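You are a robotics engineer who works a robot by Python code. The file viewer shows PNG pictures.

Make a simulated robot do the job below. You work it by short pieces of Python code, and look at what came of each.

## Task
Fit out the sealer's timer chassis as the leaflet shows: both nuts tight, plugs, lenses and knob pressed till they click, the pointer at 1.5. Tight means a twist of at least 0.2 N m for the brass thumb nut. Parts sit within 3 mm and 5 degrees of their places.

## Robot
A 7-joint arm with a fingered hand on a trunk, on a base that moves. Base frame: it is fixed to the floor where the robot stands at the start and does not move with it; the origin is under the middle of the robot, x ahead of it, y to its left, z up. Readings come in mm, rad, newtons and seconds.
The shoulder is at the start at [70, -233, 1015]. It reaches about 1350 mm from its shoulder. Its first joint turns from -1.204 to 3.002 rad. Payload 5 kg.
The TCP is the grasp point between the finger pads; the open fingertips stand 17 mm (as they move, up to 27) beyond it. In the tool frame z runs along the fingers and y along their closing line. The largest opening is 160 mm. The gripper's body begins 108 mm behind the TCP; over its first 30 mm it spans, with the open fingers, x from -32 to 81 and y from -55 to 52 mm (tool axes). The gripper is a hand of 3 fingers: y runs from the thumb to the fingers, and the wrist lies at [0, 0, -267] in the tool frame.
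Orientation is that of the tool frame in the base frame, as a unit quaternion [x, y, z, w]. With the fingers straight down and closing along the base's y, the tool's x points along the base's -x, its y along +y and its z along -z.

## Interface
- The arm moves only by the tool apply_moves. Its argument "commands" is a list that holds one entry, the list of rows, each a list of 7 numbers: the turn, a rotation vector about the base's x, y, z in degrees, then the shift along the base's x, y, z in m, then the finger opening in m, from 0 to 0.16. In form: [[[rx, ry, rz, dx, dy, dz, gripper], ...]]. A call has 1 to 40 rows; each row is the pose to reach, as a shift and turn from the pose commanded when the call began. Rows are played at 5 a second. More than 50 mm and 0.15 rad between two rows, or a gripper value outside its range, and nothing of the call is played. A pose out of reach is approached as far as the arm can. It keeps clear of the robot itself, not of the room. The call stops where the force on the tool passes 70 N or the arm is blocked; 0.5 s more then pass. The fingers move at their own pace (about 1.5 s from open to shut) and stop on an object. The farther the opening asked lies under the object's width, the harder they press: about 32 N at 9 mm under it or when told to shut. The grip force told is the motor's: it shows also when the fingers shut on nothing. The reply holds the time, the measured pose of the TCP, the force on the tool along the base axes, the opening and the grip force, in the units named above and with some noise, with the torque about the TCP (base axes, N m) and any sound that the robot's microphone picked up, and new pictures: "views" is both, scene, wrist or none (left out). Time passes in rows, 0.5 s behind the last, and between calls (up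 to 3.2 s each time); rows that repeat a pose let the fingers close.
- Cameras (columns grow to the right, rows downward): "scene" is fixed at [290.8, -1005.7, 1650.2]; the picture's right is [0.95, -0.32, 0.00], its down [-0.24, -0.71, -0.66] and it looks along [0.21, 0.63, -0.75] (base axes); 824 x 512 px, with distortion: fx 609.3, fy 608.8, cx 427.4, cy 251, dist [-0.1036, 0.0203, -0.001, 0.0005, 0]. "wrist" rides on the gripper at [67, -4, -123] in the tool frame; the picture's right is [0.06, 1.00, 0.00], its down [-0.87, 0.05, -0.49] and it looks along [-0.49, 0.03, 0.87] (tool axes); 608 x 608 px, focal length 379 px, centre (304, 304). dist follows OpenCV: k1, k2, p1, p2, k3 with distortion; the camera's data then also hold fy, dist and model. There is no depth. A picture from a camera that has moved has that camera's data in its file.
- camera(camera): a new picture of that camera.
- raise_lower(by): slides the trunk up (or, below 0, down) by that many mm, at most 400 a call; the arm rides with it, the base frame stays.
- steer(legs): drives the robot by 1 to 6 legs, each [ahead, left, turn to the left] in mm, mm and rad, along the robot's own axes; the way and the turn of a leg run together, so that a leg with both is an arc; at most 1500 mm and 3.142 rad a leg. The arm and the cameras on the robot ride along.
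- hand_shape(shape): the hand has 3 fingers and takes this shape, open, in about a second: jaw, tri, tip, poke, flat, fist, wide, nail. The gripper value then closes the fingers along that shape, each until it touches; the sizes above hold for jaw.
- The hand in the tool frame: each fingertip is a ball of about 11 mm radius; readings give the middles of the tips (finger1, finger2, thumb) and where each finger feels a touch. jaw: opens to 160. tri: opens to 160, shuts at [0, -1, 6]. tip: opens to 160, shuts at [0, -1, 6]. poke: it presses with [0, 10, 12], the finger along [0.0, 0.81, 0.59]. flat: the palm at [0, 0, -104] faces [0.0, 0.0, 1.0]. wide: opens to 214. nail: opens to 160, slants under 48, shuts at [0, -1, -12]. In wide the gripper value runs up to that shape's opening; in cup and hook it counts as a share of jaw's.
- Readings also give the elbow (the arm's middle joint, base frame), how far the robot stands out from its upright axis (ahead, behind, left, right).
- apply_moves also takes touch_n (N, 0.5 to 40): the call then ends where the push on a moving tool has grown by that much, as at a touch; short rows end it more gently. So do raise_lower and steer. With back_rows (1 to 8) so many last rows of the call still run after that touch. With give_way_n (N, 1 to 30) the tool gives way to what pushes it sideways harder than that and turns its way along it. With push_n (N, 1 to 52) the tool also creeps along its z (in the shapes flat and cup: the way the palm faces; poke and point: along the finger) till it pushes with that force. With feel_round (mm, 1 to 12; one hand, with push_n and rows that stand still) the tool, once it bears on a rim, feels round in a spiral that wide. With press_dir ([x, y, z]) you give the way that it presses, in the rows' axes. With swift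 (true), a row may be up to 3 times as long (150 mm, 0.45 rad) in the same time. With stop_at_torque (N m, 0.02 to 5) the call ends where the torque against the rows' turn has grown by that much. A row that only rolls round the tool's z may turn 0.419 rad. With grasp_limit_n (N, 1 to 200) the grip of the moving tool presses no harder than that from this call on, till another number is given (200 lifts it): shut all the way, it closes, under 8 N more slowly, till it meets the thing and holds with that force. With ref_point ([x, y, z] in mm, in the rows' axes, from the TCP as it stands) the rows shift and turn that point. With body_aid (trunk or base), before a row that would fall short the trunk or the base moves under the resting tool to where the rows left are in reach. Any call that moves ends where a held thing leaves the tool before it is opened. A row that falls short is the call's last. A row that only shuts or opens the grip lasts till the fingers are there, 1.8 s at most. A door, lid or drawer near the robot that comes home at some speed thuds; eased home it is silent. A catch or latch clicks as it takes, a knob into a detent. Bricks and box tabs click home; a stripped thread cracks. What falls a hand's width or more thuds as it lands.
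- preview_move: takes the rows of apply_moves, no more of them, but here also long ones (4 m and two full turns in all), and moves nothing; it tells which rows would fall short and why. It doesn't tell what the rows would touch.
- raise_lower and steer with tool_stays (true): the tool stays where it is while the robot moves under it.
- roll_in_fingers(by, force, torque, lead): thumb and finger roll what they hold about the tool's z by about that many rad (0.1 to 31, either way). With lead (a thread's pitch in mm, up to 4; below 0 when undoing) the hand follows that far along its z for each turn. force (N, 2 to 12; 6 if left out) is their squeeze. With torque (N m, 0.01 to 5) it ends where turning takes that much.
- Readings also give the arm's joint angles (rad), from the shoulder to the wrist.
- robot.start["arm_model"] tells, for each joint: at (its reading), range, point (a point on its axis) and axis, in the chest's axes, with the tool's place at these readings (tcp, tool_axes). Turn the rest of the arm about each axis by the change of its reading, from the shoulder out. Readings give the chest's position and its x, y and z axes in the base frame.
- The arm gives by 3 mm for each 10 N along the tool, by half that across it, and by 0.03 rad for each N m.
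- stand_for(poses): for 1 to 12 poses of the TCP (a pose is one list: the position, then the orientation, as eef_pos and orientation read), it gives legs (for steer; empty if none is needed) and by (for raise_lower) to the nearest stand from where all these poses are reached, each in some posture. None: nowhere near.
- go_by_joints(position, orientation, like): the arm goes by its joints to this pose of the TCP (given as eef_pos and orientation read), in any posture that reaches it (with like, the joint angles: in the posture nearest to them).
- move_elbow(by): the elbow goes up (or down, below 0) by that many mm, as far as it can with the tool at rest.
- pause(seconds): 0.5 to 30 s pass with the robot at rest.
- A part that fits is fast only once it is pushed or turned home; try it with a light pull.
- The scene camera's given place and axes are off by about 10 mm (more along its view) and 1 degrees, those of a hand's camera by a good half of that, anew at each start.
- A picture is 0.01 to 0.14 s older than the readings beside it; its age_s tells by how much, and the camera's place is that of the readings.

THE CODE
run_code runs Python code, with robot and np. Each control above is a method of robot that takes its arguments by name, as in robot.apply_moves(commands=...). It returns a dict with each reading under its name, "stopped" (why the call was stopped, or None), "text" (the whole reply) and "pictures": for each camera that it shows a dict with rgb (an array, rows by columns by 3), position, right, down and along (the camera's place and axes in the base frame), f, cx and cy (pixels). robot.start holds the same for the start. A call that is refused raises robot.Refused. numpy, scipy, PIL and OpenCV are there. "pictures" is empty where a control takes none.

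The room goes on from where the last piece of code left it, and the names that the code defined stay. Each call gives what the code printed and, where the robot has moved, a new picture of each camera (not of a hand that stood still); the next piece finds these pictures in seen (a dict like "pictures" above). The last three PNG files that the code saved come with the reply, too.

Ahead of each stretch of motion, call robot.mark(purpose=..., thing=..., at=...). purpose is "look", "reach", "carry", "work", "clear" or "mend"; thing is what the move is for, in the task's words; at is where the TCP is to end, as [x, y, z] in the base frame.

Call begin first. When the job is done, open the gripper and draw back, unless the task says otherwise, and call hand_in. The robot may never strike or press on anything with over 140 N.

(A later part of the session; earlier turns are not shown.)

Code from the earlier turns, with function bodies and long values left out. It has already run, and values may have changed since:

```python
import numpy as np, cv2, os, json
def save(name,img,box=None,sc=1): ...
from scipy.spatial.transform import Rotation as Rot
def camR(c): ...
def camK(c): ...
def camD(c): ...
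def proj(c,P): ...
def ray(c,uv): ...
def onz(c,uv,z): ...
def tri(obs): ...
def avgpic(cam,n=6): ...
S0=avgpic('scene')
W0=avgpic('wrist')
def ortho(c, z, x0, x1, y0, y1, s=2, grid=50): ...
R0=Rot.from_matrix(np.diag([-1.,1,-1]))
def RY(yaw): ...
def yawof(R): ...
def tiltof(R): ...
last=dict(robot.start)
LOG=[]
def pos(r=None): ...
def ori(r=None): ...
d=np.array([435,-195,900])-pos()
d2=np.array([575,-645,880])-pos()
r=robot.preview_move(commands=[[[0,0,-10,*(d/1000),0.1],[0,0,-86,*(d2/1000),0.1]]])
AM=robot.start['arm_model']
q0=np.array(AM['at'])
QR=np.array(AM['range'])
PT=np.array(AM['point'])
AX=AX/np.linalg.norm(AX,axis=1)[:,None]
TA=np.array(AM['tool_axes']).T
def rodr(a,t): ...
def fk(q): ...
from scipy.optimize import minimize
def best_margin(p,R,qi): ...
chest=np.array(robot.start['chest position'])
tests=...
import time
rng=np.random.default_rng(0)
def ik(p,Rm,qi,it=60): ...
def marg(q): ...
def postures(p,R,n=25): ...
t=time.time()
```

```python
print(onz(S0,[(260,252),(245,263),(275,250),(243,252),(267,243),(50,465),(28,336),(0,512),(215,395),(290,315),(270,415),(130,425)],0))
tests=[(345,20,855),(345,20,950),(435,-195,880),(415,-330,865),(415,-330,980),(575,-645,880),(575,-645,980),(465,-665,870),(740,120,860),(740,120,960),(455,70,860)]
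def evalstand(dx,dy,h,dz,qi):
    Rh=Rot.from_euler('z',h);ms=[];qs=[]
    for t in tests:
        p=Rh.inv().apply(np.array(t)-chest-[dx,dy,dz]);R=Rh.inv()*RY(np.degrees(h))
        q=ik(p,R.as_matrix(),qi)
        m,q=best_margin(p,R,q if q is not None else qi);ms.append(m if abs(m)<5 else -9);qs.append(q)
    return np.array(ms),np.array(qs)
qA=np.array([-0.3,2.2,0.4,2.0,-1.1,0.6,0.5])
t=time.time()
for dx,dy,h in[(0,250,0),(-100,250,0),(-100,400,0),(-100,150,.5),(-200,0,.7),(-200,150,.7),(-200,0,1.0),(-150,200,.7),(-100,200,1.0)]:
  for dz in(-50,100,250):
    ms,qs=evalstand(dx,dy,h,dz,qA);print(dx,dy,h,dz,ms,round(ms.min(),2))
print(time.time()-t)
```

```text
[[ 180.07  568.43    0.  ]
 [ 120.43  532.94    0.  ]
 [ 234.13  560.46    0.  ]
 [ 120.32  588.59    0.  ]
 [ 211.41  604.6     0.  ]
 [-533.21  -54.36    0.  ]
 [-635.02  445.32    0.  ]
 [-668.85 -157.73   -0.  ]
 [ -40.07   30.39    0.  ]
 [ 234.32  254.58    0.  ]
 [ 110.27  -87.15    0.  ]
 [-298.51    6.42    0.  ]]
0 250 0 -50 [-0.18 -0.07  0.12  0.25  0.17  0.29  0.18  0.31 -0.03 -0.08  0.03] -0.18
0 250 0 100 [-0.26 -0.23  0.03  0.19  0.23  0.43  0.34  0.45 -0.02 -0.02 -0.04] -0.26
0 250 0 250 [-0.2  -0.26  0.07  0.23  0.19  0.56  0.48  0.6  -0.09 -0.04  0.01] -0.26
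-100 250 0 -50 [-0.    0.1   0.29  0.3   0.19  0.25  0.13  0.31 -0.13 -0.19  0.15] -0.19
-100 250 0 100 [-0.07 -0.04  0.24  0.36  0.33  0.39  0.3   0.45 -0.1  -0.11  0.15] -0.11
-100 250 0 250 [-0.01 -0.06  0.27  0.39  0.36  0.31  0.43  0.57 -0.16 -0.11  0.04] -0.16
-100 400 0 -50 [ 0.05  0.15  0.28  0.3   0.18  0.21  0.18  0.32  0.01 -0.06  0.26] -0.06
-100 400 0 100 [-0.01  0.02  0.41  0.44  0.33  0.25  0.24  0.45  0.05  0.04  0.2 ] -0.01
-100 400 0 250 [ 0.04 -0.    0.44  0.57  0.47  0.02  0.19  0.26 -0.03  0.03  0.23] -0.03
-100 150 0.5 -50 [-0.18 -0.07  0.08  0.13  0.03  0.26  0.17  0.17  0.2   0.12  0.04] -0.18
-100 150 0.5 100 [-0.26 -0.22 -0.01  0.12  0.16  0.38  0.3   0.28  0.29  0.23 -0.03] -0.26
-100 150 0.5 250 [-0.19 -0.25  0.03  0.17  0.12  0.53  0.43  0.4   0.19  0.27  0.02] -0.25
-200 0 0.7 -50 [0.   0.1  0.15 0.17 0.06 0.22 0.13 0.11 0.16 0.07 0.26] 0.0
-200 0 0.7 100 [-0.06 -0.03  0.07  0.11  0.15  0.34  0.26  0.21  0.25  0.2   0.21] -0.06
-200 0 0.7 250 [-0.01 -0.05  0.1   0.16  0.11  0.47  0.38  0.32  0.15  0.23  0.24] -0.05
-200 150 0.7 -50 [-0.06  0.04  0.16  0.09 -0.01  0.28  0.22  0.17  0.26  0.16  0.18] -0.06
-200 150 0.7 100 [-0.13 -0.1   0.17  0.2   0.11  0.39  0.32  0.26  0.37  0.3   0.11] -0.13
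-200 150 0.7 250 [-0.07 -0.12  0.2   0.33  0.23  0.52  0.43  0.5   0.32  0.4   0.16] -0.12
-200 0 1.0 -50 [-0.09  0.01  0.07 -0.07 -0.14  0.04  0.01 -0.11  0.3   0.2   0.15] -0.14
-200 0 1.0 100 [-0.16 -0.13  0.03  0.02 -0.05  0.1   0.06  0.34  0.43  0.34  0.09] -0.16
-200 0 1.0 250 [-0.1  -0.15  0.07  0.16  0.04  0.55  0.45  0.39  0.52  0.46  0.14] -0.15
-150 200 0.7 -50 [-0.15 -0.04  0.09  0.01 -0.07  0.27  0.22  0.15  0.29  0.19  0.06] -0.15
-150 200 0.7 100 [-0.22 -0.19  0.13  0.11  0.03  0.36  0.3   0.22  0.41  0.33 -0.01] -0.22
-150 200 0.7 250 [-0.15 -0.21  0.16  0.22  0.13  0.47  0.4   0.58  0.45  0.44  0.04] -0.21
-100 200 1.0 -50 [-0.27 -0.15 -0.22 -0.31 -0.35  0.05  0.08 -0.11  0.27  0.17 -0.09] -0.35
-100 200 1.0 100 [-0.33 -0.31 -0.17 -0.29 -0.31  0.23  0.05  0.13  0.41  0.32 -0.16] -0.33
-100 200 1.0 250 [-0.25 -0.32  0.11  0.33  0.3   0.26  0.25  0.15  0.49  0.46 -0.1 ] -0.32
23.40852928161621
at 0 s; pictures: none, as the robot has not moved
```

```python
qB=np.array([2.3,0.4,-2.1,2.0,-1.0,0.6,1.5])
t=time.time()
for dx,dy,h in[(0,0,0),(-100,0,0),(-150,0,0),(-100,-150,0),(-150,-150,0),(0,0,-.4),(-80,0,-.4),(-100,-300,0),(-50,-150,-.3)]:
  for dz in(-100,50,200):
    ms,qs=evalstand(dx,dy,h,dz,qB);print('B',dx,dy,h,dz,ms,round(ms.min(),2))
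for dx,dy,h in[(-200,100,.4),(-200,200,.4),(-200,0,.55),(-200,250,.3),(-200,100,.55)]:
  for dz in(-120,-50,20):
    ms,qs=evalstand(dx,dy,h,dz,qA);print('A',dx,dy,h,dz,ms,round(ms.min(),2))
print(time.time()-t)
save('a.png',S0['rgb'],(0,250,330,512),4)
```

```text
B 0 0 0 -100 [ 0.04  0.16  0.06  0.02 -0.08 -0.18 -0.23 -0.38  0.43  0.38  0.29] -0.38
B 0 0 0 50 [-0.06 -0.01 -0.07 -0.1  -0.02 -0.11 -0.16  0.38  0.45  0.44  0.2 ] -0.16
B 0 0 0 200 [-0.04 -0.07 -0.07 -0.09 -0.11  0.03 -0.07  0.41  0.45  0.45  0.21] -0.11
B -100 0 0 -100 [ 0.2   0.31  0.26  0.15  0.02 -0.08 -0.16 -0.21  0.34  0.26  0.46] -0.21
B -100 0 0 50 [ 0.11  0.16  0.15  0.12  0.18  0.02 -0.05 -0.14  0.39  0.36  0.38] -0.14
B -100 0 0 200 [0.12 0.1  0.15 0.13 0.11 0.15 0.06 0.02 0.41 0.4  0.39] 0.02
B -150 0 0 -100 [ 0.29  0.36  0.31  0.17  0.08 -0.05 -0.14 -0.14  0.28  0.15  0.48] -0.14
B -150 0 0 50 [ 0.21  0.25  0.26  0.22  0.18  0.06 -0.02 -0.05  0.35  0.31  0.48] -0.05
B -150 0 0 200 [0.22 0.2  0.26 0.24 0.22 0.18 0.1  0.09 0.37 0.36 0.47] 0.09
B -100 -150 0 -100 [ 0.41  0.41  0.33  0.2   0.18  0.02 -0.05 -0.06  0.1   0.03  0.42] -0.06
B -100 -150 0 50 [0.33 0.37 0.23 0.1  0.17 0.11 0.05 0.01 0.17 0.13 0.39] 0.01
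B -100 -150 0 200 [0.34 0.32 0.22 0.11 0.09 0.21 0.14 0.13 0.19 0.18 0.35] 0.09
B -150 -150 0 -100 [ 0.48  0.41  0.41  0.31  0.21  0.04 -0.03 -0.02  0.01 -0.09  0.4 ] -0.09
B -150 -150 0 50 [0.41 0.45 0.33 0.22 0.28 0.14 0.07 0.06 0.08 0.03 0.39] 0.03
B -150 -150 0 200 [0.4  0.4  0.33 0.22 0.21 0.24 0.17 0.17 0.12 0.1  0.36] 0.1
B 0 0 -0.4 -100 [0.2  0.31 0.25 0.2  0.21 0.14 0.06 0.08 0.08 0.03 0.39] 0.03
B 0 0 -0.4 50 [0.11 0.16 0.14 0.1  0.17 0.22 0.17 0.17 0.09 0.09 0.31] 0.09
B 0 0 -0.4 200 [0.12 0.1  0.13 0.11 0.09 0.3  0.25 0.25 0.09 0.09 0.24] 0.09
B -80 0 -0.4 -100 [ 0.34  0.42  0.41  0.37  0.26  0.14  0.05  0.12 -0.08 -0.09  0.35] -0.09
B -80 0 -0.4 50 [ 0.26  0.3   0.32  0.28  0.34  0.24  0.18  0.21 -0.02 -0.05  0.3 ] -0.05
B -80 0 -0.4 200 [ 0.27  0.25  0.31  0.29  0.27  0.31  0.26  0.29 -0.01 -0.01  0.25] -0.01
B -100 -300 0 -100 [ 0.26  0.28  0.46  0.29  0.3   0.15  0.09  0.12 -0.17 -0.16  0.17] -0.17
B -100 -300 0 50 [ 0.21  0.24  0.39  0.2   0.26  0.22  0.18  0.18 -0.19 -0.18  0.15] -0.19
B -100 -300 0 200 [ 0.17  0.19  0.39  0.2   0.19  0.29  0.25  0.25 -0.2  -0.19  0.13] -0.2
B -50 -150 -0.3 -100 [ 0.31  0.36  0.37  0.25  0.3   0.2   0.13  0.16 -0.18 -0.17  0.19] -0.18
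B -50 -150 -0.3 50 [ 0.19  0.27  0.28  0.15  0.22  0.27  0.22  0.23 -0.15 -0.17  0.13] -0.17
B -50 -150 -0.3 200 [ 0.12  0.16  0.27  0.16  0.14  0.32  0.29  0.29 -0.14 -0.14  0.09] -0.14
A -200 100 0.4 -120 [ 0.13  0.18  0.22  0.2   0.08  0.24  0.13  0.21 -0.04 -0.15  0.18] -0.15
A -200 100 0.4 -50 [ 0.06  0.16  0.27  0.27  0.15  0.31  0.21  0.28  0.01 -0.07  0.22] -0.07
A -200 100 0.4 20 [ 0.02  0.08  0.22  0.28  0.23  0.38  0.28  0.34  0.06 -0.01  0.25] -0.01
A -200 200 0.4 -120 [ 0.1   0.19  0.2   0.18  0.06  0.28  0.19  0.25  0.05 -0.07  0.23] -0.07
A -200 200 0.4 -50 [0.03 0.13 0.27 0.25 0.13 0.35 0.25 0.32 0.1  0.02 0.28] 0.02
A -200 200 0.4 20 [-0.01  0.05  0.29  0.31  0.2   0.41  0.32  0.38  0.15  0.08  0.24] -0.01
A -200 0 0.55 -120 [ 0.14  0.18  0.23  0.18  0.06  0.2   0.1   0.14 -0.01 -0.12  0.18] -0.12
A -200 0 0.55 -50 [ 0.07  0.17  0.19  0.2   0.14  0.27  0.18  0.2   0.05 -0.04  0.22] -0.04
A -200 0 0.55 20 [0.02 0.09 0.14 0.16 0.21 0.34 0.24 0.26 0.09 0.02 0.24] 0.02
A -200 250 0.3 -120 [ 0.14  0.18  0.21  0.21  0.08  0.28  0.21  0.28  0.   -0.11  0.22] -0.11
A -200 250 0.3 -50 [ 0.07  0.17  0.28  0.27  0.16  0.34  0.25  0.35  0.06 -0.03  0.27] -0.03
A -200 250 0.3 20 [0.03 0.09 0.34 0.34 0.23 0.41 0.31 0.42 0.1  0.04 0.28] 0.03
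A -200 100 0.55 -120 [ 0.07  0.2   0.19  0.14  0.02  0.23  0.14  0.17  0.08 -0.03  0.24] -0.03
A -200 100 0.55 -50 [-0.    0.1   0.23  0.2   0.09  0.3   0.21  0.22  0.14  0.05  0.26] -0.0
A -200 100 0.55 20 [-0.05  0.02  0.18  0.25  0.16  0.36  0.27  0.28  0.19  0.12  0.22] -0.05
25.552414655685425
at 0 s; pictures: a.png
```

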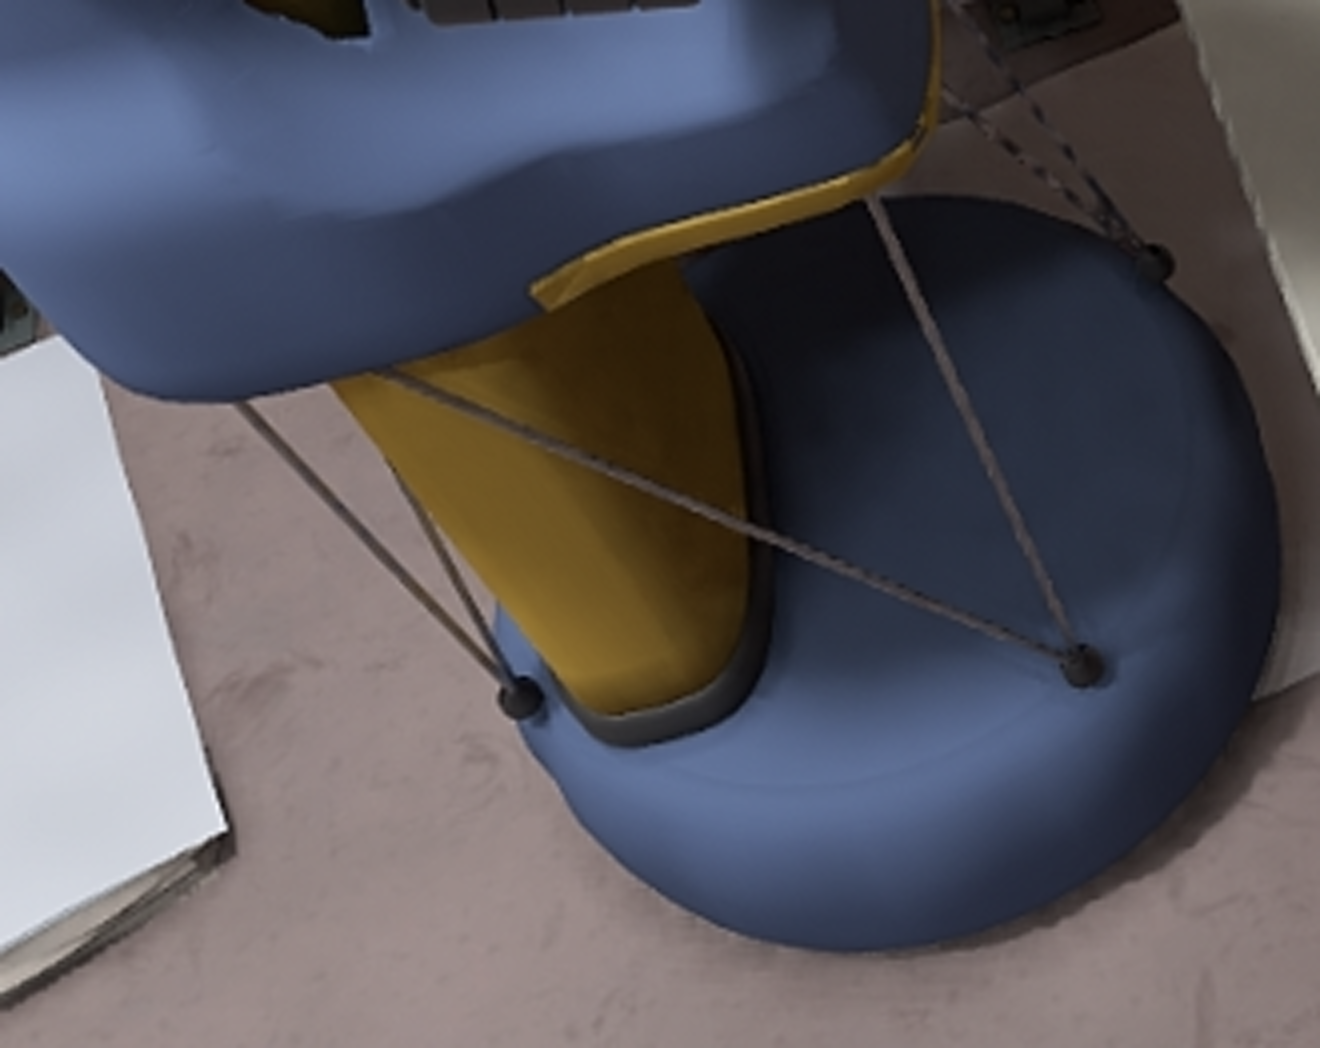

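```python
for dx,dy,h in[(-80,0,-.15),(-100,0,-.15),(-100,0,-.25),(-60,0,-.25),(-120,30,-.2)]:
  for dz in(120,200,300):
    ms,qs=evalstand(dx,dy,h,dz,qB);print('B',dx,dy,h,dz,ms,round(ms.min(),2))
# leaflet top corner
print(tri([(S0,(603.3,388)),(W0,(356,225))])[0])
# leaflet plane from wrist: top right corner (376,523)
ms,qs=evalstand(-100,0,-.15,200,qB);print(qs)
def simpath(qa,qb,stand):
    dx,dy,h,dz=stand;Rh=Rot.from_euler('z',h);o=chest+[dx,dy,dz]
    for s in np.linspace(0,1,9):
        a,b,pts,_=fk(qa+(qb-qa)*s)
        print(round(s,2),'tcp',Rh.apply(a)+o,'z',Rh.apply(b[:,2]),'elb',Rh.apply(pts[3])+o,'wr',Rh.apply(pts[5])+o)
stand=(-100,0,-.15,200)
def tostand(p,R,stand):
    dx,dy,h,dz=stand;Rh=Rot.from_euler('z',h)
    return Rh.inv().apply(np.array(p)-chest-[dx,dy,dz]),Rh.inv()*R
m,qb=best_margin(*tostand((510,-480,1100),RY(0),stand),qB);print(m,qb)
simpath(q0,qb,stand)
```

```text
B -80 0 -0.15 120 [0.14 0.16 0.17 0.14 0.17 0.17 0.1  0.08 0.28 0.27 0.41] 0.08
B -80 0 -0.15 200 [0.16 0.14 0.18 0.16 0.14 0.23 0.15 0.16 0.28 0.28 0.42] 0.14
B -80 0 -0.15 300 [0.23 0.16 0.23 0.22 0.15 0.31 0.23 0.26 0.27 0.28 0.42] 0.15
B -100 0 -0.15 120 [0.18 0.19 0.21 0.18 0.21 0.18 0.11 0.1  0.26 0.24 0.45] 0.1
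B -100 0 -0.15 200 [0.2  0.18 0.23 0.2  0.19 0.23 0.16 0.17 0.26 0.26 0.44] 0.16
B -100 0 -0.15 300 [0.26 0.2  0.28 0.26 0.19 0.31 0.23 0.28 0.26 0.26 0.42] 0.19
B -100 0 -0.25 120 [0.23 0.24 0.27 0.24 0.26 0.22 0.16 0.18 0.15 0.13 0.39] 0.13
B -100 0 -0.25 200 [0.24 0.23 0.28 0.25 0.24 0.27 0.21 0.23 0.15 0.14 0.37] 0.14
B -100 0 -0.25 300 [0.31 0.25 0.33 0.31 0.25 0.34 0.27 0.31 0.14 0.15 0.35] 0.14
B -60 0 -0.25 120 [0.15 0.16 0.18 0.15 0.18 0.21 0.15 0.15 0.19 0.18 0.39] 0.15
B -60 0 -0.25 200 [0.17 0.15 0.19 0.16 0.15 0.26 0.2  0.21 0.19 0.19 0.36] 0.15
B -60 0 -0.25 300 [0.24 0.17 0.24 0.22 0.16 0.33 0.26 0.3  0.19 0.19 0.34] 0.16
B -120 30 -0.2 120 [0.21 0.22 0.28 0.27 0.29 0.2  0.13 0.14 0.22 0.21 0.46] 0.13
B -120 30 -0.2 200 [0.23 0.21 0.29 0.28 0.27 0.25 0.18 0.21 0.23 0.22 0.44] 0.18
B -120 30 -0.2 300 [0.29 0.23 0.34 0.34 0.28 0.32 0.25 0.3  0.22 0.23 0.42] 0.22
[ 682.1  -672.48  842.47]
[[ 1.81  0.15 -1.8   2.32 -1.27  0.04  2.15]
 [ 1.94  0.19 -1.67  2.34 -1.29  0.24  2.16]
 [ 1.92  0.6  -1.95  2.29 -1.24  0.11  1.65]
 [ 1.96  0.87 -2.06  2.31 -1.27  0.07  1.4 ]
 [ 2.22  0.86 -2.09  2.33 -1.28  0.3   1.41]
 [ 2.09  0.97 -2.33  1.63 -1.23  0.27  0.6 ]
 [ 2.26  0.93 -2.4   1.63 -1.3   0.38  0.58]
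 [ 2.2   1.18 -2.39  1.84 -1.29  0.17  0.59]
 [ 1.82 -0.14 -2.    1.22 -1.21  0.4   1.38]
 [ 1.97 -0.15 -2.02  1.23 -1.21  0.54  1.39]
 [ 1.98  0.04 -1.99  2.05 -1.03  0.19  1.97]]
0.16077890759066513 [ 2.53  0.84 -2.4   1.95 -1.31  0.53  0.78]
0.0 tcp [ 397.72 -813.02 1362.  ] z [ 0.   -0.01 -1.  ] elb [  25.58 -565.83 1665.9 ] wr [ 396.83 -810.25 1628.7 ]
0.12 tcp [ 224.2  -911.88 1291.64] z [ 0.13  0.12 -0.98] elb [-138.76 -642.82 1602.18] wr [ 188.96 -944.13 1554.04]
0.25 tcp [ 149.95 -923.55 1142.12] z [ 0.23  0.31 -0.92] elb [-235.62 -707.16 1479.8 ] wr [   87.86 -1005.53  1388.21]
0.38 tcp [ 187.45 -861.55  997.15] z [ 0.26  0.5  -0.83] elb [-245.34 -757.71 1344.46] wr [ 117.11 -994.52 1217.39]
0.5 tcp [ 291.07 -750.76  915.83] z [ 0.2   0.64 -0.75] elb [-176.56 -791.28 1244.21] wr [ 237.74 -920.44 1114.57]
0.62 tcp [ 398.74 -624.88  907.8 ] z [ 0.07  0.67 -0.74] elb [ -62.14 -803.19 1213.65] wr [ 379.38 -803.05 1105.33]
0.75 tcp [ 472.17 -520.72  948.24] z [-0.04  0.56 -0.83] elb [  52.46 -788.73 1263.59] wr [ 482.87 -670.94 1168.37]
0.88 tcp [ 506.73 -468.31 1012.86] z [-0.07  0.33 -0.94] elb [ 123.82 -744.8  1379.06] wr [ 524.64 -555.31 1264.35]
1.0 tcp [ 510. -480. 1100.] z [-0. -0. -1.] elb [ 123.24 -671.15 1525.17] wr [ 509.99 -479.95 1366.72]
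at 0 s; pictures: none, as the robot has not moved
```

```python
qA2=np.array([-0.7,2.1,0.3,2.1,-0.9,0.1,1.5])
t=time.time()
for dx,dy,h in[(0,0,.7),(-100,0,.6),(-100,0,.8),(-100,100,.7),(-150,100,.6),(-150,0,.8),(-180,100,.75),(-100,-100,.9)]:
  for dz in(330,420,500):
    ms,qs=evalstand(dx,dy,h,dz,qA2);print('A',dx,dy,h,dz,ms,round(ms.min(),2))
print(time.time()-t)
ms,qs=evalstand(-150,100,.6,420,qA2);print(qs)
```

```text
A 0 0 0.7 330 [-0.21 -0.32 -0.19 -0.1  -0.2   0.39  0.26  0.48  0.13  0.25 -0.03] -0.32
A 0 0 0.7 420 [-0.3  -0.22 -0.06  0.02 -0.12  0.54  0.37  0.56  0.    0.14 -0.13] -0.3
A 0 0 0.7 500 [-0.41 -0.28 -0.13  0.15 -0.03  0.68  0.51  0.65 -0.13  0.03 -0.25] -0.41
A -100 0 0.6 330 [-0.05 -0.14 -0.01  0.04 -0.05  0.51  0.41  0.4   0.03  0.13  0.05] -0.14
A -100 0 0.6 420 [-0.15 -0.06  0.1  -9.    0.02  0.62  0.5   0.56 -0.07  0.04 -0.07] -9.0
A -100 0 0.6 500 [-0.28 -0.13 -0.03 -9.   -9.    0.74  0.59  0.7  -0.18 -0.05 -0.19] -9.0
A -100 0 0.8 330 [-0.12 -0.22 -0.04  0.04 -0.05  0.45  0.34  0.52  0.2   0.33  0.08] -0.22
A -100 0 0.8 420 [-0.12 -0.12  0.07  0.15  0.02  0.58  0.43  0.64  0.04  0.21  0.01] -0.12
A -100 0 0.8 500 [-0.29 -0.09 -9.    0.26  0.1   0.71  0.55  0.76 -0.11  0.08 -0.16] -9.0
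A -100 100 0.7 330 [-0.14 -0.25  0.03  0.17  0.08  0.49  0.38  0.54  0.22  0.36  0.05] -0.25
A -100 100 0.7 420 [-0.12 -0.15 -9.   -9.    0.14  0.62  0.47  0.66  0.06  0.23  0.03] -9.0
A -100 100 0.7 500 [-0.3  -0.08 -9.    0.35 -9.    0.75  0.59  0.78 -0.1   0.09 -0.16] -9.0
A -150 100 0.6 330 [-0.04 -0.13  0.13  0.24  0.16  0.58  0.48  0.47  0.1   0.22  0.17] -0.13
A -150 100 0.6 420 [-0.04 -0.04 -9.    0.34  0.22  0.69  0.57  0.61 -0.02  0.12  0.03] -9.0
A -150 100 0.6 500 [-0.22 -0.01  0.34 -9.    0.3   0.8   0.66  0.75 -0.16  0.01 -0.13] -9.0
A -150 0 0.8 330 [-0.05 -0.14  0.04  0.13  0.03  0.45  0.33  0.5   0.17  0.3   0.17] -0.14
A -150 0 0.8 420 [-0.05 -0.05 -9.   -9.    0.1   0.59  0.44  0.62  0.02  0.19  0.05] -9.0
A -150 0 0.8 500 [-0.23 -0.02 -9.   -9.   -9.    0.73  0.56  0.75 -0.14  0.06 -0.12] -9.0
A -180 100 0.75 330 [-0.03 -0.12  0.17  0.29  0.22  0.54  0.4   0.57  0.21  0.36  0.18] -0.12
A -180 100 0.75 420 [ 0.05 -0.04 -9.    0.39  0.27  0.67  0.53  0.68  0.04  0.23  0.12] -9.0
A -180 100 0.75 500 [-0.18  0.06 -9.   -9.    0.35  0.8   0.64  0.8  -0.13  0.08 -0.09] -9.0
A -100 -100 0.9 330 [-0.05 -0.15 -0.07 -0.04 -0.14  0.42  0.3   0.47  0.17  0.3   0.15] -0.15
A -100 -100 0.9 420 [-0.12 -0.06  0.04  0.07 -0.07  0.56  0.4   0.54  0.02  0.19 -0.  ] -0.12
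A -100 -100 0.9 500 [-0.26 -0.09  0.17  0.19  0.02  0.69  0.53  0.63 -0.13  0.06 -0.15] -0.26
34.53858137130737
[[-1.2   2.61  0.02  2.43 -0.23 -0.52  1.19]
 [-0.95  2.61 -0.03  2.56 -0.3  -0.42  1.23]
 [ 1.49  1.74 -2.06  2.28 -1.11 -0.34  0.45]
 [ 1.62  2.03 -2.15  2.17 -1.13 -0.31  0.07]
 [ 1.37  2.08 -1.74  2.29 -1.25 -0.15  0.18]
 [ 0.62  1.88 -1.62  1.45 -0.62  0.36 -0.26]
 [ 0.81  1.99 -1.55  1.5  -0.89  0.34 -0.37]
 [ 0.05  1.95 -1.57  1.61 -0.05  0.34 -0.02]
 [-1.17  2.59  0.16  1.64 -0.36  0.27  1.01]
 [-1.03  2.45  0.31  1.72 -0.64  0.29  0.9 ]
 [-1.12  2.53  0.14  2.25 -0.39 -0.26  1.17]]
at 0 s; pictures: none, as the robot has not moved
```

```python
def selfmotion(p,R,qi,step=0.04,n=80):
    Rm=R.as_matrix();q=ik(p,Rm,qi);out=[q]
    for sg in(1,-1):
        q=out[0] if sg==-1 else out[0];prev=None;lst=[]
        for k in range(n):
            a,b,pts,axs=fk(q);J=np.r_[np.cross(axs,a-pts).T/300,axs.T]
            nv=np.linalg.svd(J)[2][-1]
            if prev is None: nv=nv*np.sign(nv[1])*sg
            else: nv=nv*np.sign(nv@prev)
            prev=nv;q=ik(p,Rm,q+step*nv)
            if q is None or marg(q).min()<0: break
            lst.append(q)
        if sg==1: up=lst
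        else: dn=lst
    return np.array(dn[::-1]+[out[0]]+up)
def pathdev(qa,qb):
    P=np.array([fk(qa+(qb-qa)*s)[0] for s in np.linspace(0,1,15)])
    d=P[-1]-P[0];t=np.clip((P-P[0])@d/(d@d+1e-9),0,1)
    return np.linalg.norm(P-P[0]-t[:,None]*d,axis=1).max(),min(P[0,2],P[-1,2])-P[:,2].min()
for dz in (300,400):
  stand=(-110,10,-.18,dz)
  for pa,pb in[((618,-738,1150),(520,-560,1080)),((540,-640,1080),(510,-480,1060)),((520,-560,1060),(500,-420,1040))]:
    _,qa=best_margin(*tostand(pa,RY(0),stand),np.array([-.5,2.1,0,1.7,-1,.3,.3]))
    _,qb=best_margin(*tostand(pb,RY(0),stand),qB)
    SA=selfmotion(*tostand(pa,RY(0),stand),qa,0.1,40);SB=selfmotion(*tostand(pb,RY(0),stand),qb,0.1,40)
    print(dz,pa,pb,'A',qa,SA[0],SA[-1],'\n  B',qb,SB[0],SB[-1])
    res=sorted([(pathdev(qa,b),i) for i,b in enumerate(SB)])[:2];print('  ',res,SB[res[0][1]])
```

```text
300 (618, -738, 1150) (520, -560, 1080) A [-0.87  2.39  0.59  1.26 -1.29  0.61  0.16] [-0.95  2.33  0.79  1.22 -1.43  0.5   0.1 ] [-0.75  2.55  0.19  1.34 -0.87  0.82  0.4 ] 
  B [ 2.29  0.92 -2.37  1.84 -1.27  0.36  0.62] [ 2.37  0.86 -2.51  1.85 -1.17  0.4   0.65] [ 2.12  0.99 -2.09  1.82 -1.45  0.27  0.58]
   [((np.float64(446.72563359479125), np.float64(155.58682788782474)), 6), ((np.float64(447.4689284495011), np.float64(195.89117890228457)), 0)] [ 2.12  0.99 -2.09  1.82 -1.45  0.27  0.58]
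300 (540, -640, 1080) (510, -480, 1060) A [-0.78  2.27  0.57  1.69 -1.17  0.44  0.48] [-1.01  2.14  0.99  1.65 -1.45  0.29  0.4 ] [-0.63  2.54  0.11  1.74 -0.67  0.61  0.68] 
  B [ 2.25  0.87 -2.32  1.96 -1.22  0.32  0.8 ] [ 2.37  0.78 -2.52  1.97 -1.06  0.37  0.84] [ 2.02  0.96 -1.97  1.94 -1.45  0.23  0.76]
   [((np.float64(285.6218495202131), np.float64(165.18262955705856)), 0), ((np.float64(287.40449408390197), np.float64(159.8019085122602)), 1)] [ 2.37  0.78 -2.52  1.97 -1.06  0.37  0.84]
300 (520, -560, 1060) (500, -420, 1040) A [-0.81  2.26  0.65  1.85 -1.17  0.37  0.65] [-1.07  2.14  1.07  1.82 -1.44  0.24  0.59] [-0.62  2.55  0.18  1.89 -0.67  0.51  0.81] 
  B [ 2.21  0.82 -2.28  2.04 -1.18  0.28  0.94] [ 2.36  0.7  -2.54  2.05 -0.96  0.34  0.99] [ 1.92  0.92 -1.86  2.02 -1.47  0.19  0.9 ]
   [((np.float64(257.05747544500537), np.float64(135.7652026064286)), 0), ((np.float64(260.297241393111), np.float64(132.33086836679348)), 1)] [ 2.36  0.7  -2.54  2.05 -0.96  0.34  0.99]
400 (618, -738, 1150) (520, -560, 1080) A [-0.95  2.37  0.55  1.32 -1.12  0.56  0.27] [-1.14  2.26  0.96  1.25 -1.4   0.35  0.13] [-0.84  2.55  0.15  1.39 -0.7   0.73  0.51] 
  B [ 2.11  0.95 -2.31  1.84 -1.21  0.22  0.63] [ 2.23  0.88 -2.52  1.85 -1.07  0.28  0.67] [ 1.82  1.04 -1.87  1.81 -1.45  0.11  0.57]
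   [((np.float64(439.7992580915835), np.float64(119.47083492898713)), 9), ((np.float64(440.39716404130127), np.float64(124.32276620107962)), 8)] [ 1.82  1.04 -1.87  1.81 -1.45  0.11  0.57]
400 (540, -640, 1080) (510, -480, 1060) A [-0.88  2.29  0.48  1.7  -0.99  0.37  0.54] [-1.14  2.13  0.97  1.66 -1.32  0.21  0.42] [-0.77  2.55  0.08  1.74 -0.55  0.5   0.73] 
  B [ 2.06  0.89 -2.27  1.95 -1.17  0.18  0.8 ] [ 2.22  0.78 -2.54  1.96 -0.97  0.24  0.86] [ 1.77  0.98 -1.84  1.92 -1.43  0.07  0.75]
   [((np.float64(305.01027804689784), np.float64(155.56484361049348)), 0), ((np.float64(306.7542413101342), np.float64(149.75180488658265)), 1)] [ 2.22  0.78 -2.54  1.96 -0.97  0.24  0.86]
400 (520, -560, 1060) (500, -420, 1040) A [-0.9   2.31  0.53  1.85 -0.96  0.29  0.7 ] [-1.13  2.16  0.94  1.82 -1.26  0.17  0.61] [-0.78  2.54  0.18  1.88 -0.59  0.39  0.83] 
  B [ 2.02  0.83 -2.24  2.02 -1.14  0.13  0.93] [ 2.17  0.72 -2.51  2.03 -0.93  0.19  0.98] [ 1.67  0.93 -1.75  1.99 -1.46  0.02  0.88]
   [((np.float64(289.1379783468569), np.float64(128.40306816279883)), 0), ((np.float64(292.0669320604009), np.float64(123.81097805135295)), 1)] [ 2.17  0.72 -2.51  2.03 -0.93  0.19  0.98]
at 0 s; pictures: none, as the robot has not moved
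```

```python
qB2=np.array([1.9,0.6,-2.0,2.0,-1.1,0.1,1.5])
for dx,dy,h in[(-110,10,-.18),(-120,30,-.2),(-100,30,-.1),(-100,0,0)]:
  for dz in(300,380,450,520):
    ms,qs=evalstand(dx,dy,h,dz,qB2);print('B',dx,dy,h,dz,ms,round(ms.min(),2))
for dz in (350,450,520):
  stand=(-110,10,-.18,dz)
  for pa,pb in[((366,-827,1150),(480,-600,1050)),((366,-827,1150),(400,-700,1050)),((400,-760,1050),(480,-600,1030)),((400,-760,1050),(440,-700,1030))]:
    _,qa=best_margin(*tostand(pa,RY(-10),stand),np.array([-.5,2.1,0,1.7,-1,.3,.3]))
    _,qb=best_margin(*tostand(pb,RY(0),stand),qB2)
    try:
        SA=selfmotion(*tostand(pa,RY(-10),stand),qa,0.15,30);SB=selfmotion(*tostand(pb,RY(0),stand),qb,0.15,30)
    except Exception as e: print(e);continue
    res=sorted([(pathdev(a,b),j,i) for i,b in enumerate(SB) for j,a in list(enumerate(SA))[::3]])[0]
    print(dz,pa,pb,'A',qa,'B',qb,'\n   ',np.array(res[0]),SA[res[1]],SB[res[2]])
```

```text
B -110 10 -0.18 300 [0.28 0.22 0.31 0.3  0.24 0.32 0.25 0.29 0.23 0.23 0.41] 0.22
B -110 10 -0.18 380 [0.36 0.27 0.38 0.37 0.27 0.38 0.31 0.37 0.22 0.23 0.4 ] 0.22
B -110 10 -0.18 450 [0.41 0.33 0.42 0.42 0.33 0.44 0.36 0.44 0.2  0.22 0.4 ] 0.2
B -110 10 -0.18 520 [0.41 0.41 0.44 0.47 0.4  0.49 0.41 0.51 0.17 0.21 0.41] 0.17
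B -120 30 -0.2 300 [0.29 0.23 0.34 0.34 0.28 0.32 0.25 0.3  0.22 0.23 0.42] 0.22
B -120 30 -0.2 380 [0.37 0.28 0.41 0.39 0.31 0.38 0.31 0.38 0.21 0.22 0.42] 0.21
B -120 30 -0.2 450 [0.41 0.34 0.42 0.43 0.37 0.44 0.36 0.44 0.19 0.22 0.41] 0.19
B -120 30 -0.2 520 [0.41 0.42 0.44 0.47 0.4  0.49 0.41 0.51 0.16 0.2  0.42] 0.16
B -100 30 -0.1 300 [0.21 0.14 0.25 0.25 0.18 0.29 0.2  0.25 0.35 0.35 0.46] 0.14
B -100 30 -0.1 380 [0.29 0.19 0.32 0.33 0.22 0.37 0.27 0.35 0.34 0.35 0.44] 0.19
B -100 30 -0.1 450 [0.38 0.26 0.4  0.41 0.28 0.43 0.34 0.44 0.33 0.35 0.43] 0.26
B -100 30 -0.1 520 [0.4  0.34 0.44 0.48 0.35 0.5  0.41 0.52 0.31 0.34 0.44] 0.31
B -100 0 0 300 [0.19 0.13 0.2  0.19 0.12 0.26 0.15 0.18 0.41 0.41 0.44] 0.12
B -100 0 0 380 [0.28 0.18 0.28 0.27 0.16 0.35 0.24 0.32 0.41 0.41 0.44] 0.16
B -100 0 0 450 [0.36 0.25 0.36 0.36 0.22 0.43 0.32 0.44 0.4  0.41 0.43] 0.22
B -100 0 0 520 [0.4  0.33 0.44 0.46 0.3  0.51 0.4  0.54 0.38 0.4  0.44] 0.3
350 (366, -827, 1150) (480, -600, 1050) A [-0.33  2.17 -0.04  1.69 -1.07  0.52  0.34] B [ 2.2   1.04 -2.36  1.87 -1.26  0.22  0.56] 
    [168.74  93.74] [-0.41  1.95  0.31  1.64 -1.42  0.34  0.23] [ 1.97  1.12 -2.03  1.85 -1.43  0.15  0.53]
350 (366, -827, 1150) (400, -700, 1050) A [-0.33  2.17 -0.04  1.69 -1.07  0.52  0.34] B [ 2.34  1.25 -2.46  1.86 -1.36  0.18  0.35] 
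    [158.02  74.18] [-0.41  1.95  0.31  1.64 -1.42  0.34  0.23] [ 2.18  1.29 -2.24  1.85 -1.45  0.14  0.33]
350 (400, -760, 1050) (480, -600, 1030) A [-0.54  2.11  0.13  1.78 -1.01  0.36  0.49] B [ 2.16  1.05 -2.35  1.87 -1.25  0.2   0.56] 
    [132.75  95.96] [-0.94  1.84  0.87  1.73 -1.46  0.14  0.37] [ 1.85  1.13 -1.9   1.84 -1.46  0.1   0.52]
350 (400, -760, 1050) (440, -700, 1030) A [-0.54  2.11  0.13  1.78 -1.01  0.36  0.49] B [ 2.22  1.18 -2.41  1.78 -1.31  0.19  0.35] 
    [135.18  85.61] [-0.94  1.84  0.87  1.73 -1.46  0.14  0.37] [ 1.99  1.24 -2.07  1.76 -1.45  0.11  0.32]
450 (366, -827, 1150) (480, -600, 1050) A [-0.46  2.09 -0.01  1.7  -0.99  0.4   0.37] B [ 1.98  1.06 -2.28  1.84 -1.18  0.1   0.55] 
    [140.58  60.31] [-0.8   1.79  0.71  1.64 -1.46  0.15  0.22] [ 1.59  1.14 -1.72  1.81 -1.44 -0.02  0.49]
450 (366, -827, 1150) (400, -700, 1050) A [-0.46  2.09 -0.01  1.7  -0.99  0.4   0.37] B [ 2.08  1.27 -2.35  1.83 -1.25  0.07  0.34] 
    [116.36  26.39] [-0.8   1.79  0.71  1.64 -1.46  0.15  0.22] [ 1.55  1.33 -1.67  1.81 -1.45 -0.03  0.29]
450 (400, -760, 1050) (480, -600, 1030) A [-0.72  2.13  0.11  1.76 -0.82  0.29  0.54] B [ 1.94  1.06 -2.27  1.83 -1.17  0.08  0.54] 
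    [138.91  89.37] [-1.1   1.84  0.84  1.71 -1.28  0.09  0.38] [ 1.71  1.12 -1.93  1.81 -1.33  0.01  0.5 ]
450 (400, -760, 1050) (440, -700, 1030) A [-0.72  2.13  0.11  1.76 -0.82  0.29  0.54] B [ 1.98  1.19 -2.3   1.75 -1.2   0.09  0.34] 
    [148.4   95.61] [-1.1   1.84  0.84  1.71 -1.28  0.09  0.38] [ 1.98  1.19 -2.3   1.75 -1.2   0.09  0.34]
520 (366, -827, 1150) (480, -600, 1050) A [-0.6   2.04  0.06  1.69 -0.94  0.32  0.37] B [ 1.83  1.06 -2.22  1.8  -1.12  0.03  0.53] 
    [142.14  48.47] [-1.08  1.76  0.91  1.63 -1.39  0.08  0.21] [ 1.27  1.13 -1.43  1.76 -1.46 -0.15  0.43]
520 (366, -827, 1150) (400, -700, 1050) A [-0.6   2.04  0.06  1.69 -0.94  0.32  0.37] B [ 1.89  1.26 -2.27  1.79 -1.17  0.01  0.32] 
    [118.13  13.22] [-1.08  1.76  0.91  1.63 -1.39  0.08  0.21] [ 1.08  1.3  -1.24  1.76 -1.45 -0.14  0.24]
520 (400, -760, 1050) (480, -600, 1030) A [-0.86  2.27 -0.02  1.74 -0.53  0.29  0.65] B [ 1.78  1.06 -2.21  1.78 -1.11  0.01  0.52] 
    [167.12  98.14] [-1.1   1.91  0.65  1.69 -1.08  0.1   0.4 ] [ 1.71  1.08 -2.09  1.78 -1.16 -0.01  0.5 ]
520 (400, -760, 1050) (440, -700, 1030) A [-0.86  2.27 -0.02  1.74 -0.53  0.29  0.65] B [ 1.8   1.18 -2.23  1.7  -1.13  0.04  0.32] 
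    [180.86 110.29] [-1.1   1.91  0.65  1.69 -1.08  0.1   0.4 ] [ 1.95  1.13 -2.45  1.72 -1.02  0.09  0.36]
at 0 s; pictures: none, as the robot has not moved
```

```python
def rec(r,show=True):
    global last
    if 'eef_pos' in r: last=r; LOG.append({k:v for k,v in r.items() if k!='pictures'})
    if show: print(brief(r))
    return r
def brief(r):
    skip=('elbow','trunk travel','robot x','stands out','chest','orientation','at ')
    L=[l for l in r['text'].split('\n') if not l.startswith(skip)]
    s=' | '.join(L)
    if 'orientation' in r: s+=' | yaw %.2f tilt %s'%(yawof(ori(r)),tiltof(ori(r)))
    return s
robot.mark(purpose='reach',thing='stand for the parts tray and chassis',at=[436,-776,1150])
r=rec(robot.raise_lower(by=400,tool_stays=True),False);print(r['text'])
```

```text
clock: 6.5
eef_pos: [617.5, -736.8, 1149.8]
orientation: [0.0, 1.0, 0.002, -0.001]
contact_force: [0.7, 0.0, 0.6]
torque: [0.0, 0.0, 0.0]
grip_width: 159.7
grip_force: 0.0
shape: jaw
fingertips: [[15.1, 90.0, 5.7], [-15.0, 90.2, 5.9], [-0.3, -91.6, 4.9]]
joint angles: [-0.358, 2.108, 0.0, 1.724, -1.091, 0.429, 0.361]
elbow: [206.1, -717.2, 1672.1]
trunk travel left (down, up): [-805.0, 135.0]
robot x, y, heading: [1.3, -1.9, 0.004]
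stands out: [670.0, 280.0, 280.0, 843.0]
chest position: [3.9, -7.9, 1415.0]
chest axes: [[1.0, 0.0, -0.0029], [0.0, 1.0, 0.0062], [0.0029, -0.0062, 1.0]]
at 6 s; pictures: scene, wrist
```

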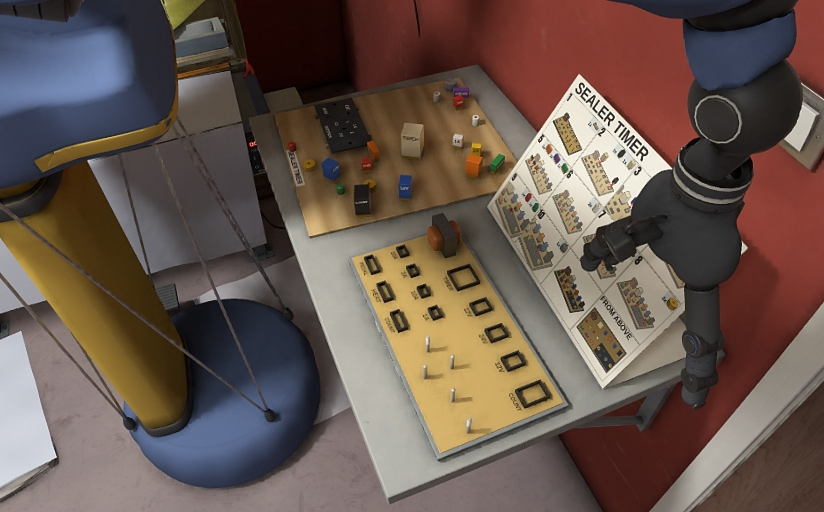

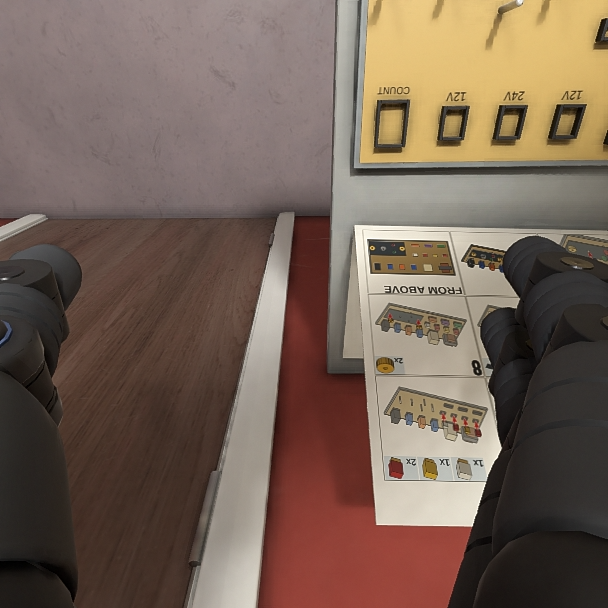

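```python
qn=np.array(last['joint angles'])
def world(q,stand):
    dx,dy,h,dz=stand;Rh=Rot.from_euler('z',h);a,b,_,_=fk(q);return Rh.apply(a)+chest+[dx,dy,dz]
stand=(-110,15,-.13,400)
print(world(qn,(0,0,0,400)),world(qn,stand))
ms,qs=evalstand(*stand,qB2);print(ms)
for pb in[(480,-600,1050),(400,-700,1050),(480,-600,1000),(400,-650,980),(470,-560,970),(400,-780,1100)]:
    _,qb=best_margin(*tostand(pb,RY(0),stand),qB2)
    SB=selfmotion(*tostand(pb,RY(0),stand),qb,0.15,30)
    res=sorted([(pathdev(qn,b),i) for i,b in enumerate(SB)])[0]
    print(pb,qb,np.array(pathdev(qn,qb)),np.array(res[0]),SB[res[1]])
```

```text
[ 613.93 -731.46 1161.54] [ 404.61 -789.54 1161.54]
[0.36 0.26 0.37 0.37 0.27 0.39 0.31 0.38 0.28 0.29 0.45]
(480, -600, 1050) [ 2.13  1.13 -2.35  1.87 -1.25  0.15  0.54] [199.7  108.92] [183.92  77.6 ] [ 1.81  1.21 -1.9   1.85 -1.44  0.06  0.5 ]
(400, -700, 1050) [ 2.29  1.35 -2.46  1.86 -1.36  0.1   0.32] [192.97  82.64] [186.95  60.73] [ 2.02  1.39 -2.12  1.85 -1.45  0.05  0.3 ]
(480, -600, 1000) [ 2.01  1.14 -2.31  1.86 -1.21  0.09  0.53] [202.26  84.51] [185.68  51.07] [ 1.6   1.22 -1.74  1.83 -1.43 -0.02  0.48]
(400, -650, 980) [ 2.07  1.32 -2.35  1.92 -1.25  0.02  0.42] [190.57  52.95] [168.41  15.81] [ 1.41  1.38 -1.56  1.9  -1.44 -0.07  0.39]
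(470, -560, 970) [ 1.94  1.12 -2.27  1.92 -1.17  0.03  0.61] [199.06  70.41] [182.64  35.88] [ 1.44  1.2  -1.6   1.89 -1.44 -0.08  0.56]
(400, -780, 1100) [ 2.44  1.35 -2.54  1.69 -1.44  0.16  0.14] [188.89 115.7 ] [188.89 115.7 ] [ 2.44  1.35 -2.54  1.69 -1.44  0.16  0.14]
at 6 s; pictures: none, as the robot has not moved
```

```python
r=rec(robot.steer(legs=[[-110,15,-0.12]]),False);print(r['text'])
r=rec(robot.raise_lower(by=90,tool_stays=True),False);print(r['text'])
qn=np.array(last['joint angles'])
rx,ry,rh=last['robot x, y, heading']
stand=(rx-1.3,ry+1.9,rh-0.004,490)
print(world(qn,stand))
ms,qs=evalstand(*stand,qB2);print(ms)
for pb in[(480,-600,1050),(430,-640,1050),(430,-640,1020),(480,-600,1000),(400,-650,980),(470,-560,1020)]:
    _,qb=best_margin(*tostand(pb,RY(0),stand),qB2)
    SB=selfmotion(*tostand(pb,RY(0),stand),qb,0.15,30)
    res=sorted([(pathdev(qn,b),i) for i,b in enumerate(SB)])[0]
    print(pb,qb,np.array(pathdev(qn,qb)),np.array(res[0]),SB[res[1]])
```

```text
clock: 10.1
eef_pos: [522.4, -762.8, 1149.7]
orientation: [0.029, 1.0, 0.001, -0.001]
contact_force: [-0.4, -0.2, -0.6]
torque: [0.0, 0.0, 0.0]
grip_width: 159.7
grip_force: 0.0
shape: jaw
fingertips: [[15.1, 90.0, 5.7], [-15.0, 90.2, 5.9], [-0.3, -91.6, 4.9]]
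joint angles: [-0.358, 2.108, 0.0, 1.724, -1.091, 0.429, 0.361]
elbow: [113.2, -714.1, 1673.5]
trunk travel left (down, up): [-805.0, 135.0]
robot x, y, heading: [-49.8, 8.1, -0.058]
stands out: [670.0, 280.0, 280.0, 843.0]
chest position: [-47.5, 0.1, 1413.6]
chest axes: [[0.9983, -0.0584, -0.003], [0.0584, 0.9983, 0.0062], [0.0026, -0.0064, 1.0]]
stops so far: 1
stopped in leg 1: the robot was blocked (the scanner: something stands in the base's way); the commanded pose is now the measured one
clock: 11.9
eef_pos: [521.2, -762.8, 1149.1]
orientation: [0.029, 1.0, 0.001, -0.001]
contact_force: [-0.4, -0.1, 0.0]
torque: [0.01, 0.01, -0.01]
grip_width: 159.7
grip_force: 0.0
shape: jaw
fingertips: [[15.1, 90.0, 5.7], [-15.0, 90.2, 5.9], [-0.3, -91.6, 4.9]]
joint angles: [-0.501, 2.056, 0.031, 1.723, -0.995, 0.337, 0.387]
elbow: [137.9, -732.1, 1714.9]
trunk travel left (down, up): [-895.0, 45.0]
robot x, y, heading: [-49.8, 8.1, -0.058]
stands out: [672.0, 280.0, 280.0, 843.0]
chest position: [-47.0, -1.3, 1503.6]
chest axes: [[0.9983, -0.0584, -0.0031], [0.0584, 0.9983, 0.0063], [0.0027, -0.0064, 1.0]]
stops so far: 1
[ 517.62 -757.83 1162.06]
[0.37 0.23 0.35 0.36 0.2  0.47 0.36 0.49 0.38 0.39 0.42]
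(480, -600, 1050) [ 2.02  1.35 -2.33  1.98 -1.24 -0.03  0.53] [176.38  55.99] [142.89  13.32] [ 1.16  1.39 -1.32  1.96 -1.45 -0.12  0.49]
(430, -640, 1050) [ 2.13  1.48 -2.4   2.   -1.3  -0.06  0.43] [179.65  36.18] [98.98  0.  ] [ 0.6   1.48 -0.76  1.99 -1.46 -0.12  0.4 ]
(430, -640, 1020) [ 2.01  1.47 -2.34  1.98 -1.24 -0.09  0.42] [179.04  27.7 ] [91.43  0.  ] [ 0.4   1.45 -0.58  1.96 -1.45 -0.17  0.38]
(480, -600, 1000) [ 1.86  1.33 -2.26  1.94 -1.16 -0.08  0.51] [179.51  38.2 ] [136.56   1.82] [ 0.82  1.35 -1.02  1.92 -1.45 -0.2   0.45]
(400, -650, 980) [ 1.88  1.52 -2.29  1.98 -1.19 -0.14  0.37] [178.37  10.67] [55.6  0. ] [-0.09  1.38 -0.11  1.96 -1.46 -0.25  0.31]
(470, -560, 1020) [ 1.91  1.32 -2.29  2.04 -1.19 -0.09  0.61] [174.92  46.15] [139.16   7.38] [ 0.97  1.35 -1.16  2.01 -1.46 -0.18  0.56]
at 12 s; pictures: scene, wrist
```

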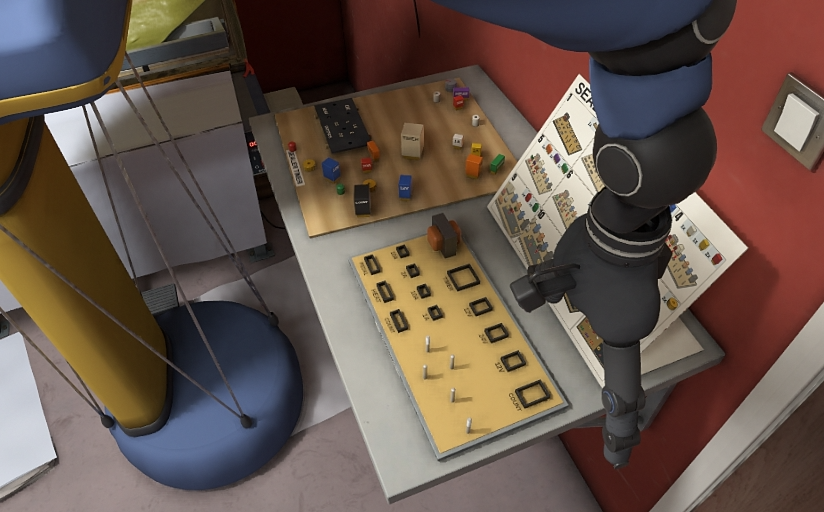

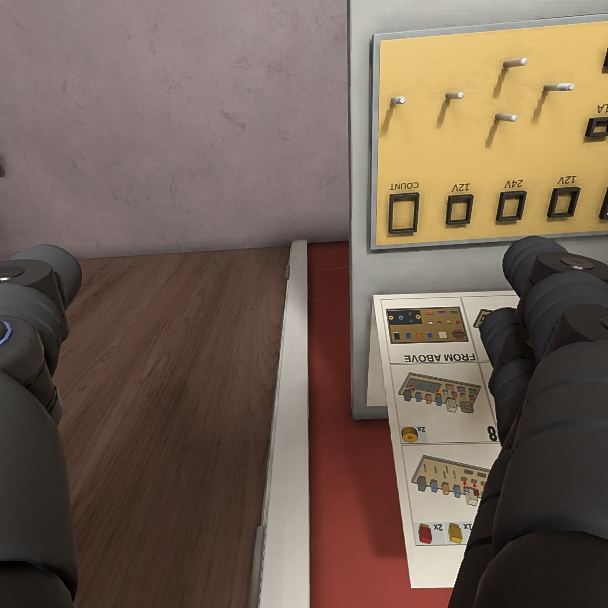

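```python
W1=avgpic('wrist')
pb=(475,-600,1060)
_,qb=best_margin(*tostand(pb,RY(0),stand),qB2)
SB=selfmotion(*tostand(pb,RY(0),stand),qb,0.15,30)
for b in SB: print(b,np.array(pathdev(qn,b)))
qb=SB[np.argmin(np.abs(SB[:,0]-1.55))]
simpath(qn,qb,stand)
print(tri([(W0,(376,523)),(W1,(412,587)),(S0,(747,247))]))
```

```text
[ 2.15  1.33 -2.47  2.   -1.22 -0.01  0.54] [177.2   65.37]
[ 2.06  1.36 -2.35  2.   -1.25 -0.02  0.53] [175.44  58.22]
[ 1.97  1.37 -2.24  1.99 -1.29 -0.04  0.53] [173.19  51.54]
[ 1.88  1.39 -2.13  1.99 -1.31 -0.05  0.52] [171.26  45.26]
[ 1.78  1.39 -2.02  1.99 -1.34 -0.06  0.52] [168.53  39.33]
[ 1.68  1.4  -1.9   1.99 -1.36 -0.06  0.51] [165.14  34.19]
[ 1.59  1.41 -1.79  1.98 -1.38 -0.07  0.51] [161.21  29.89]
[ 1.49  1.41 -1.68  1.98 -1.4  -0.08  0.51] [156.84  25.78]
[ 1.39  1.41 -1.57  1.98 -1.42 -0.09  0.5 ] [152.11  21.9 ]
[ 1.29  1.41 -1.46  1.98 -1.44 -0.1   0.5 ] [147.1   18.24]
[ 1.2   1.41 -1.34  1.98 -1.46 -0.11  0.5 ] [141.87  14.83]
0.0 tcp [ 517.62 -757.83 1162.06] z [ 0.   -0.01 -1.  ] elb [ 132.26 -730.61 1721.31] wr [ 516.44 -755.13 1428.76]
0.12 tcp [ 452.11 -802.64 1164.01] z [ 0.02 -0.02 -1.  ] elb [  58.4 -749.2 1707.7] wr [ 447.58 -796.73 1430.62]
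0.25 tcp [ 400.56 -813.92 1141.33] z [ 0.02  0.   -1.  ] elb [   1.6  -764.14 1672.62] wr [ 394.78 -813.98 1407.99]
0.38 tcp [ 371.83 -796.95 1105.23] z [ 0.02  0.04 -1.  ] elb [ -32.34 -775.55 1624.47] wr [ 365.95 -808.33 1371.64]
0.5 tcp [ 367.42 -759.75 1068.47] z [ 0.02  0.09 -1.  ] elb [ -41.16 -783.55 1573.04] wr [ 362.57 -783.21 1334.11]
0.62 tcp [ 382.79 -711.96 1041.44] z [ 0.01  0.12 -0.99] elb [ -26.32 -788.17 1528.07] wr [ 380.21 -743.61 1306.25]
0.75 tcp [ 410.46 -663.58 1030.12] z [-0.    0.12 -0.99] elb [   7.27 -789.4  1497.96] wr [ 410.68 -695.59 1294.91]
0.88 tcp [ 443.05 -623.84 1036.43] z [-0.01  0.08 -1.  ] elb [  52.1  -787.19 1488.64] wr [ 444.86 -645.62 1302.24]
1.0 tcp [ 475. -600. 1060.] z [-0. -0. -1.] elb [  99.08 -781.45 1502.85] wr [ 474.99 -599.97 1326.72]
(array([ 814.53, -673.54, 1113.25]), [array([ 0.64, -1.96]), array([-1.09,  0.86]), array([ 0.14, -0.62])])
at 12 s; pictures: none, as the robot has not moved
```

```python
robot.mark(purpose='reach',thing='COUNT plug, passing over the chassis and leaflet',at=[435,-195,900])
try:
    r=rec(robot.go_by_joints(position=list(map(float,pb)),orientation=list(RY(0).as_quat()),like=list(map(float,qb))),False);print(r['text'])
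except robot.Refused as e: print('refused',e)
W2=avgpic('wrist')
save('a.png',np.ascontiguousarray(W2['rgb'][::-1,::-1]),None,2)
```

```text
clock: 22.4
eef_pos: [473.9, -599.5, 1059.4]
orientation: [-0.001, 1.0, 0.0, -0.002]
contact_force: [0.1, 0.0, 0.0]
torque: [0.0, -0.02, -0.01]
grip_width: 159.8
grip_force: 0.1
shape: jaw
fingertips: [[15.1, 90.0, 5.7], [-15.0, 90.2, 5.9], [-0.3, -91.6, 4.9]]
joint angles: [1.496, 1.408, -1.672, 2.004, -1.421, -0.089, 0.531]
elbow: [99.0, -784.0, 1493.3]
trunk travel left (down, up): [-895.0, 45.0]
robot x, y, heading: [-49.8, 8.1, -0.058]
stands out: [635.0, 280.0, 280.0, 875.0]
chest position: [-47.6, 0.4, 1506.5]
chest axes: [[0.9983, -0.0584, -0.0027], [0.0584, 0.9983, 0.0061], [0.0024, -0.0062, 1.0]]
stops so far: 1
at 22 s; pictures: scene, wrist, a.png
```

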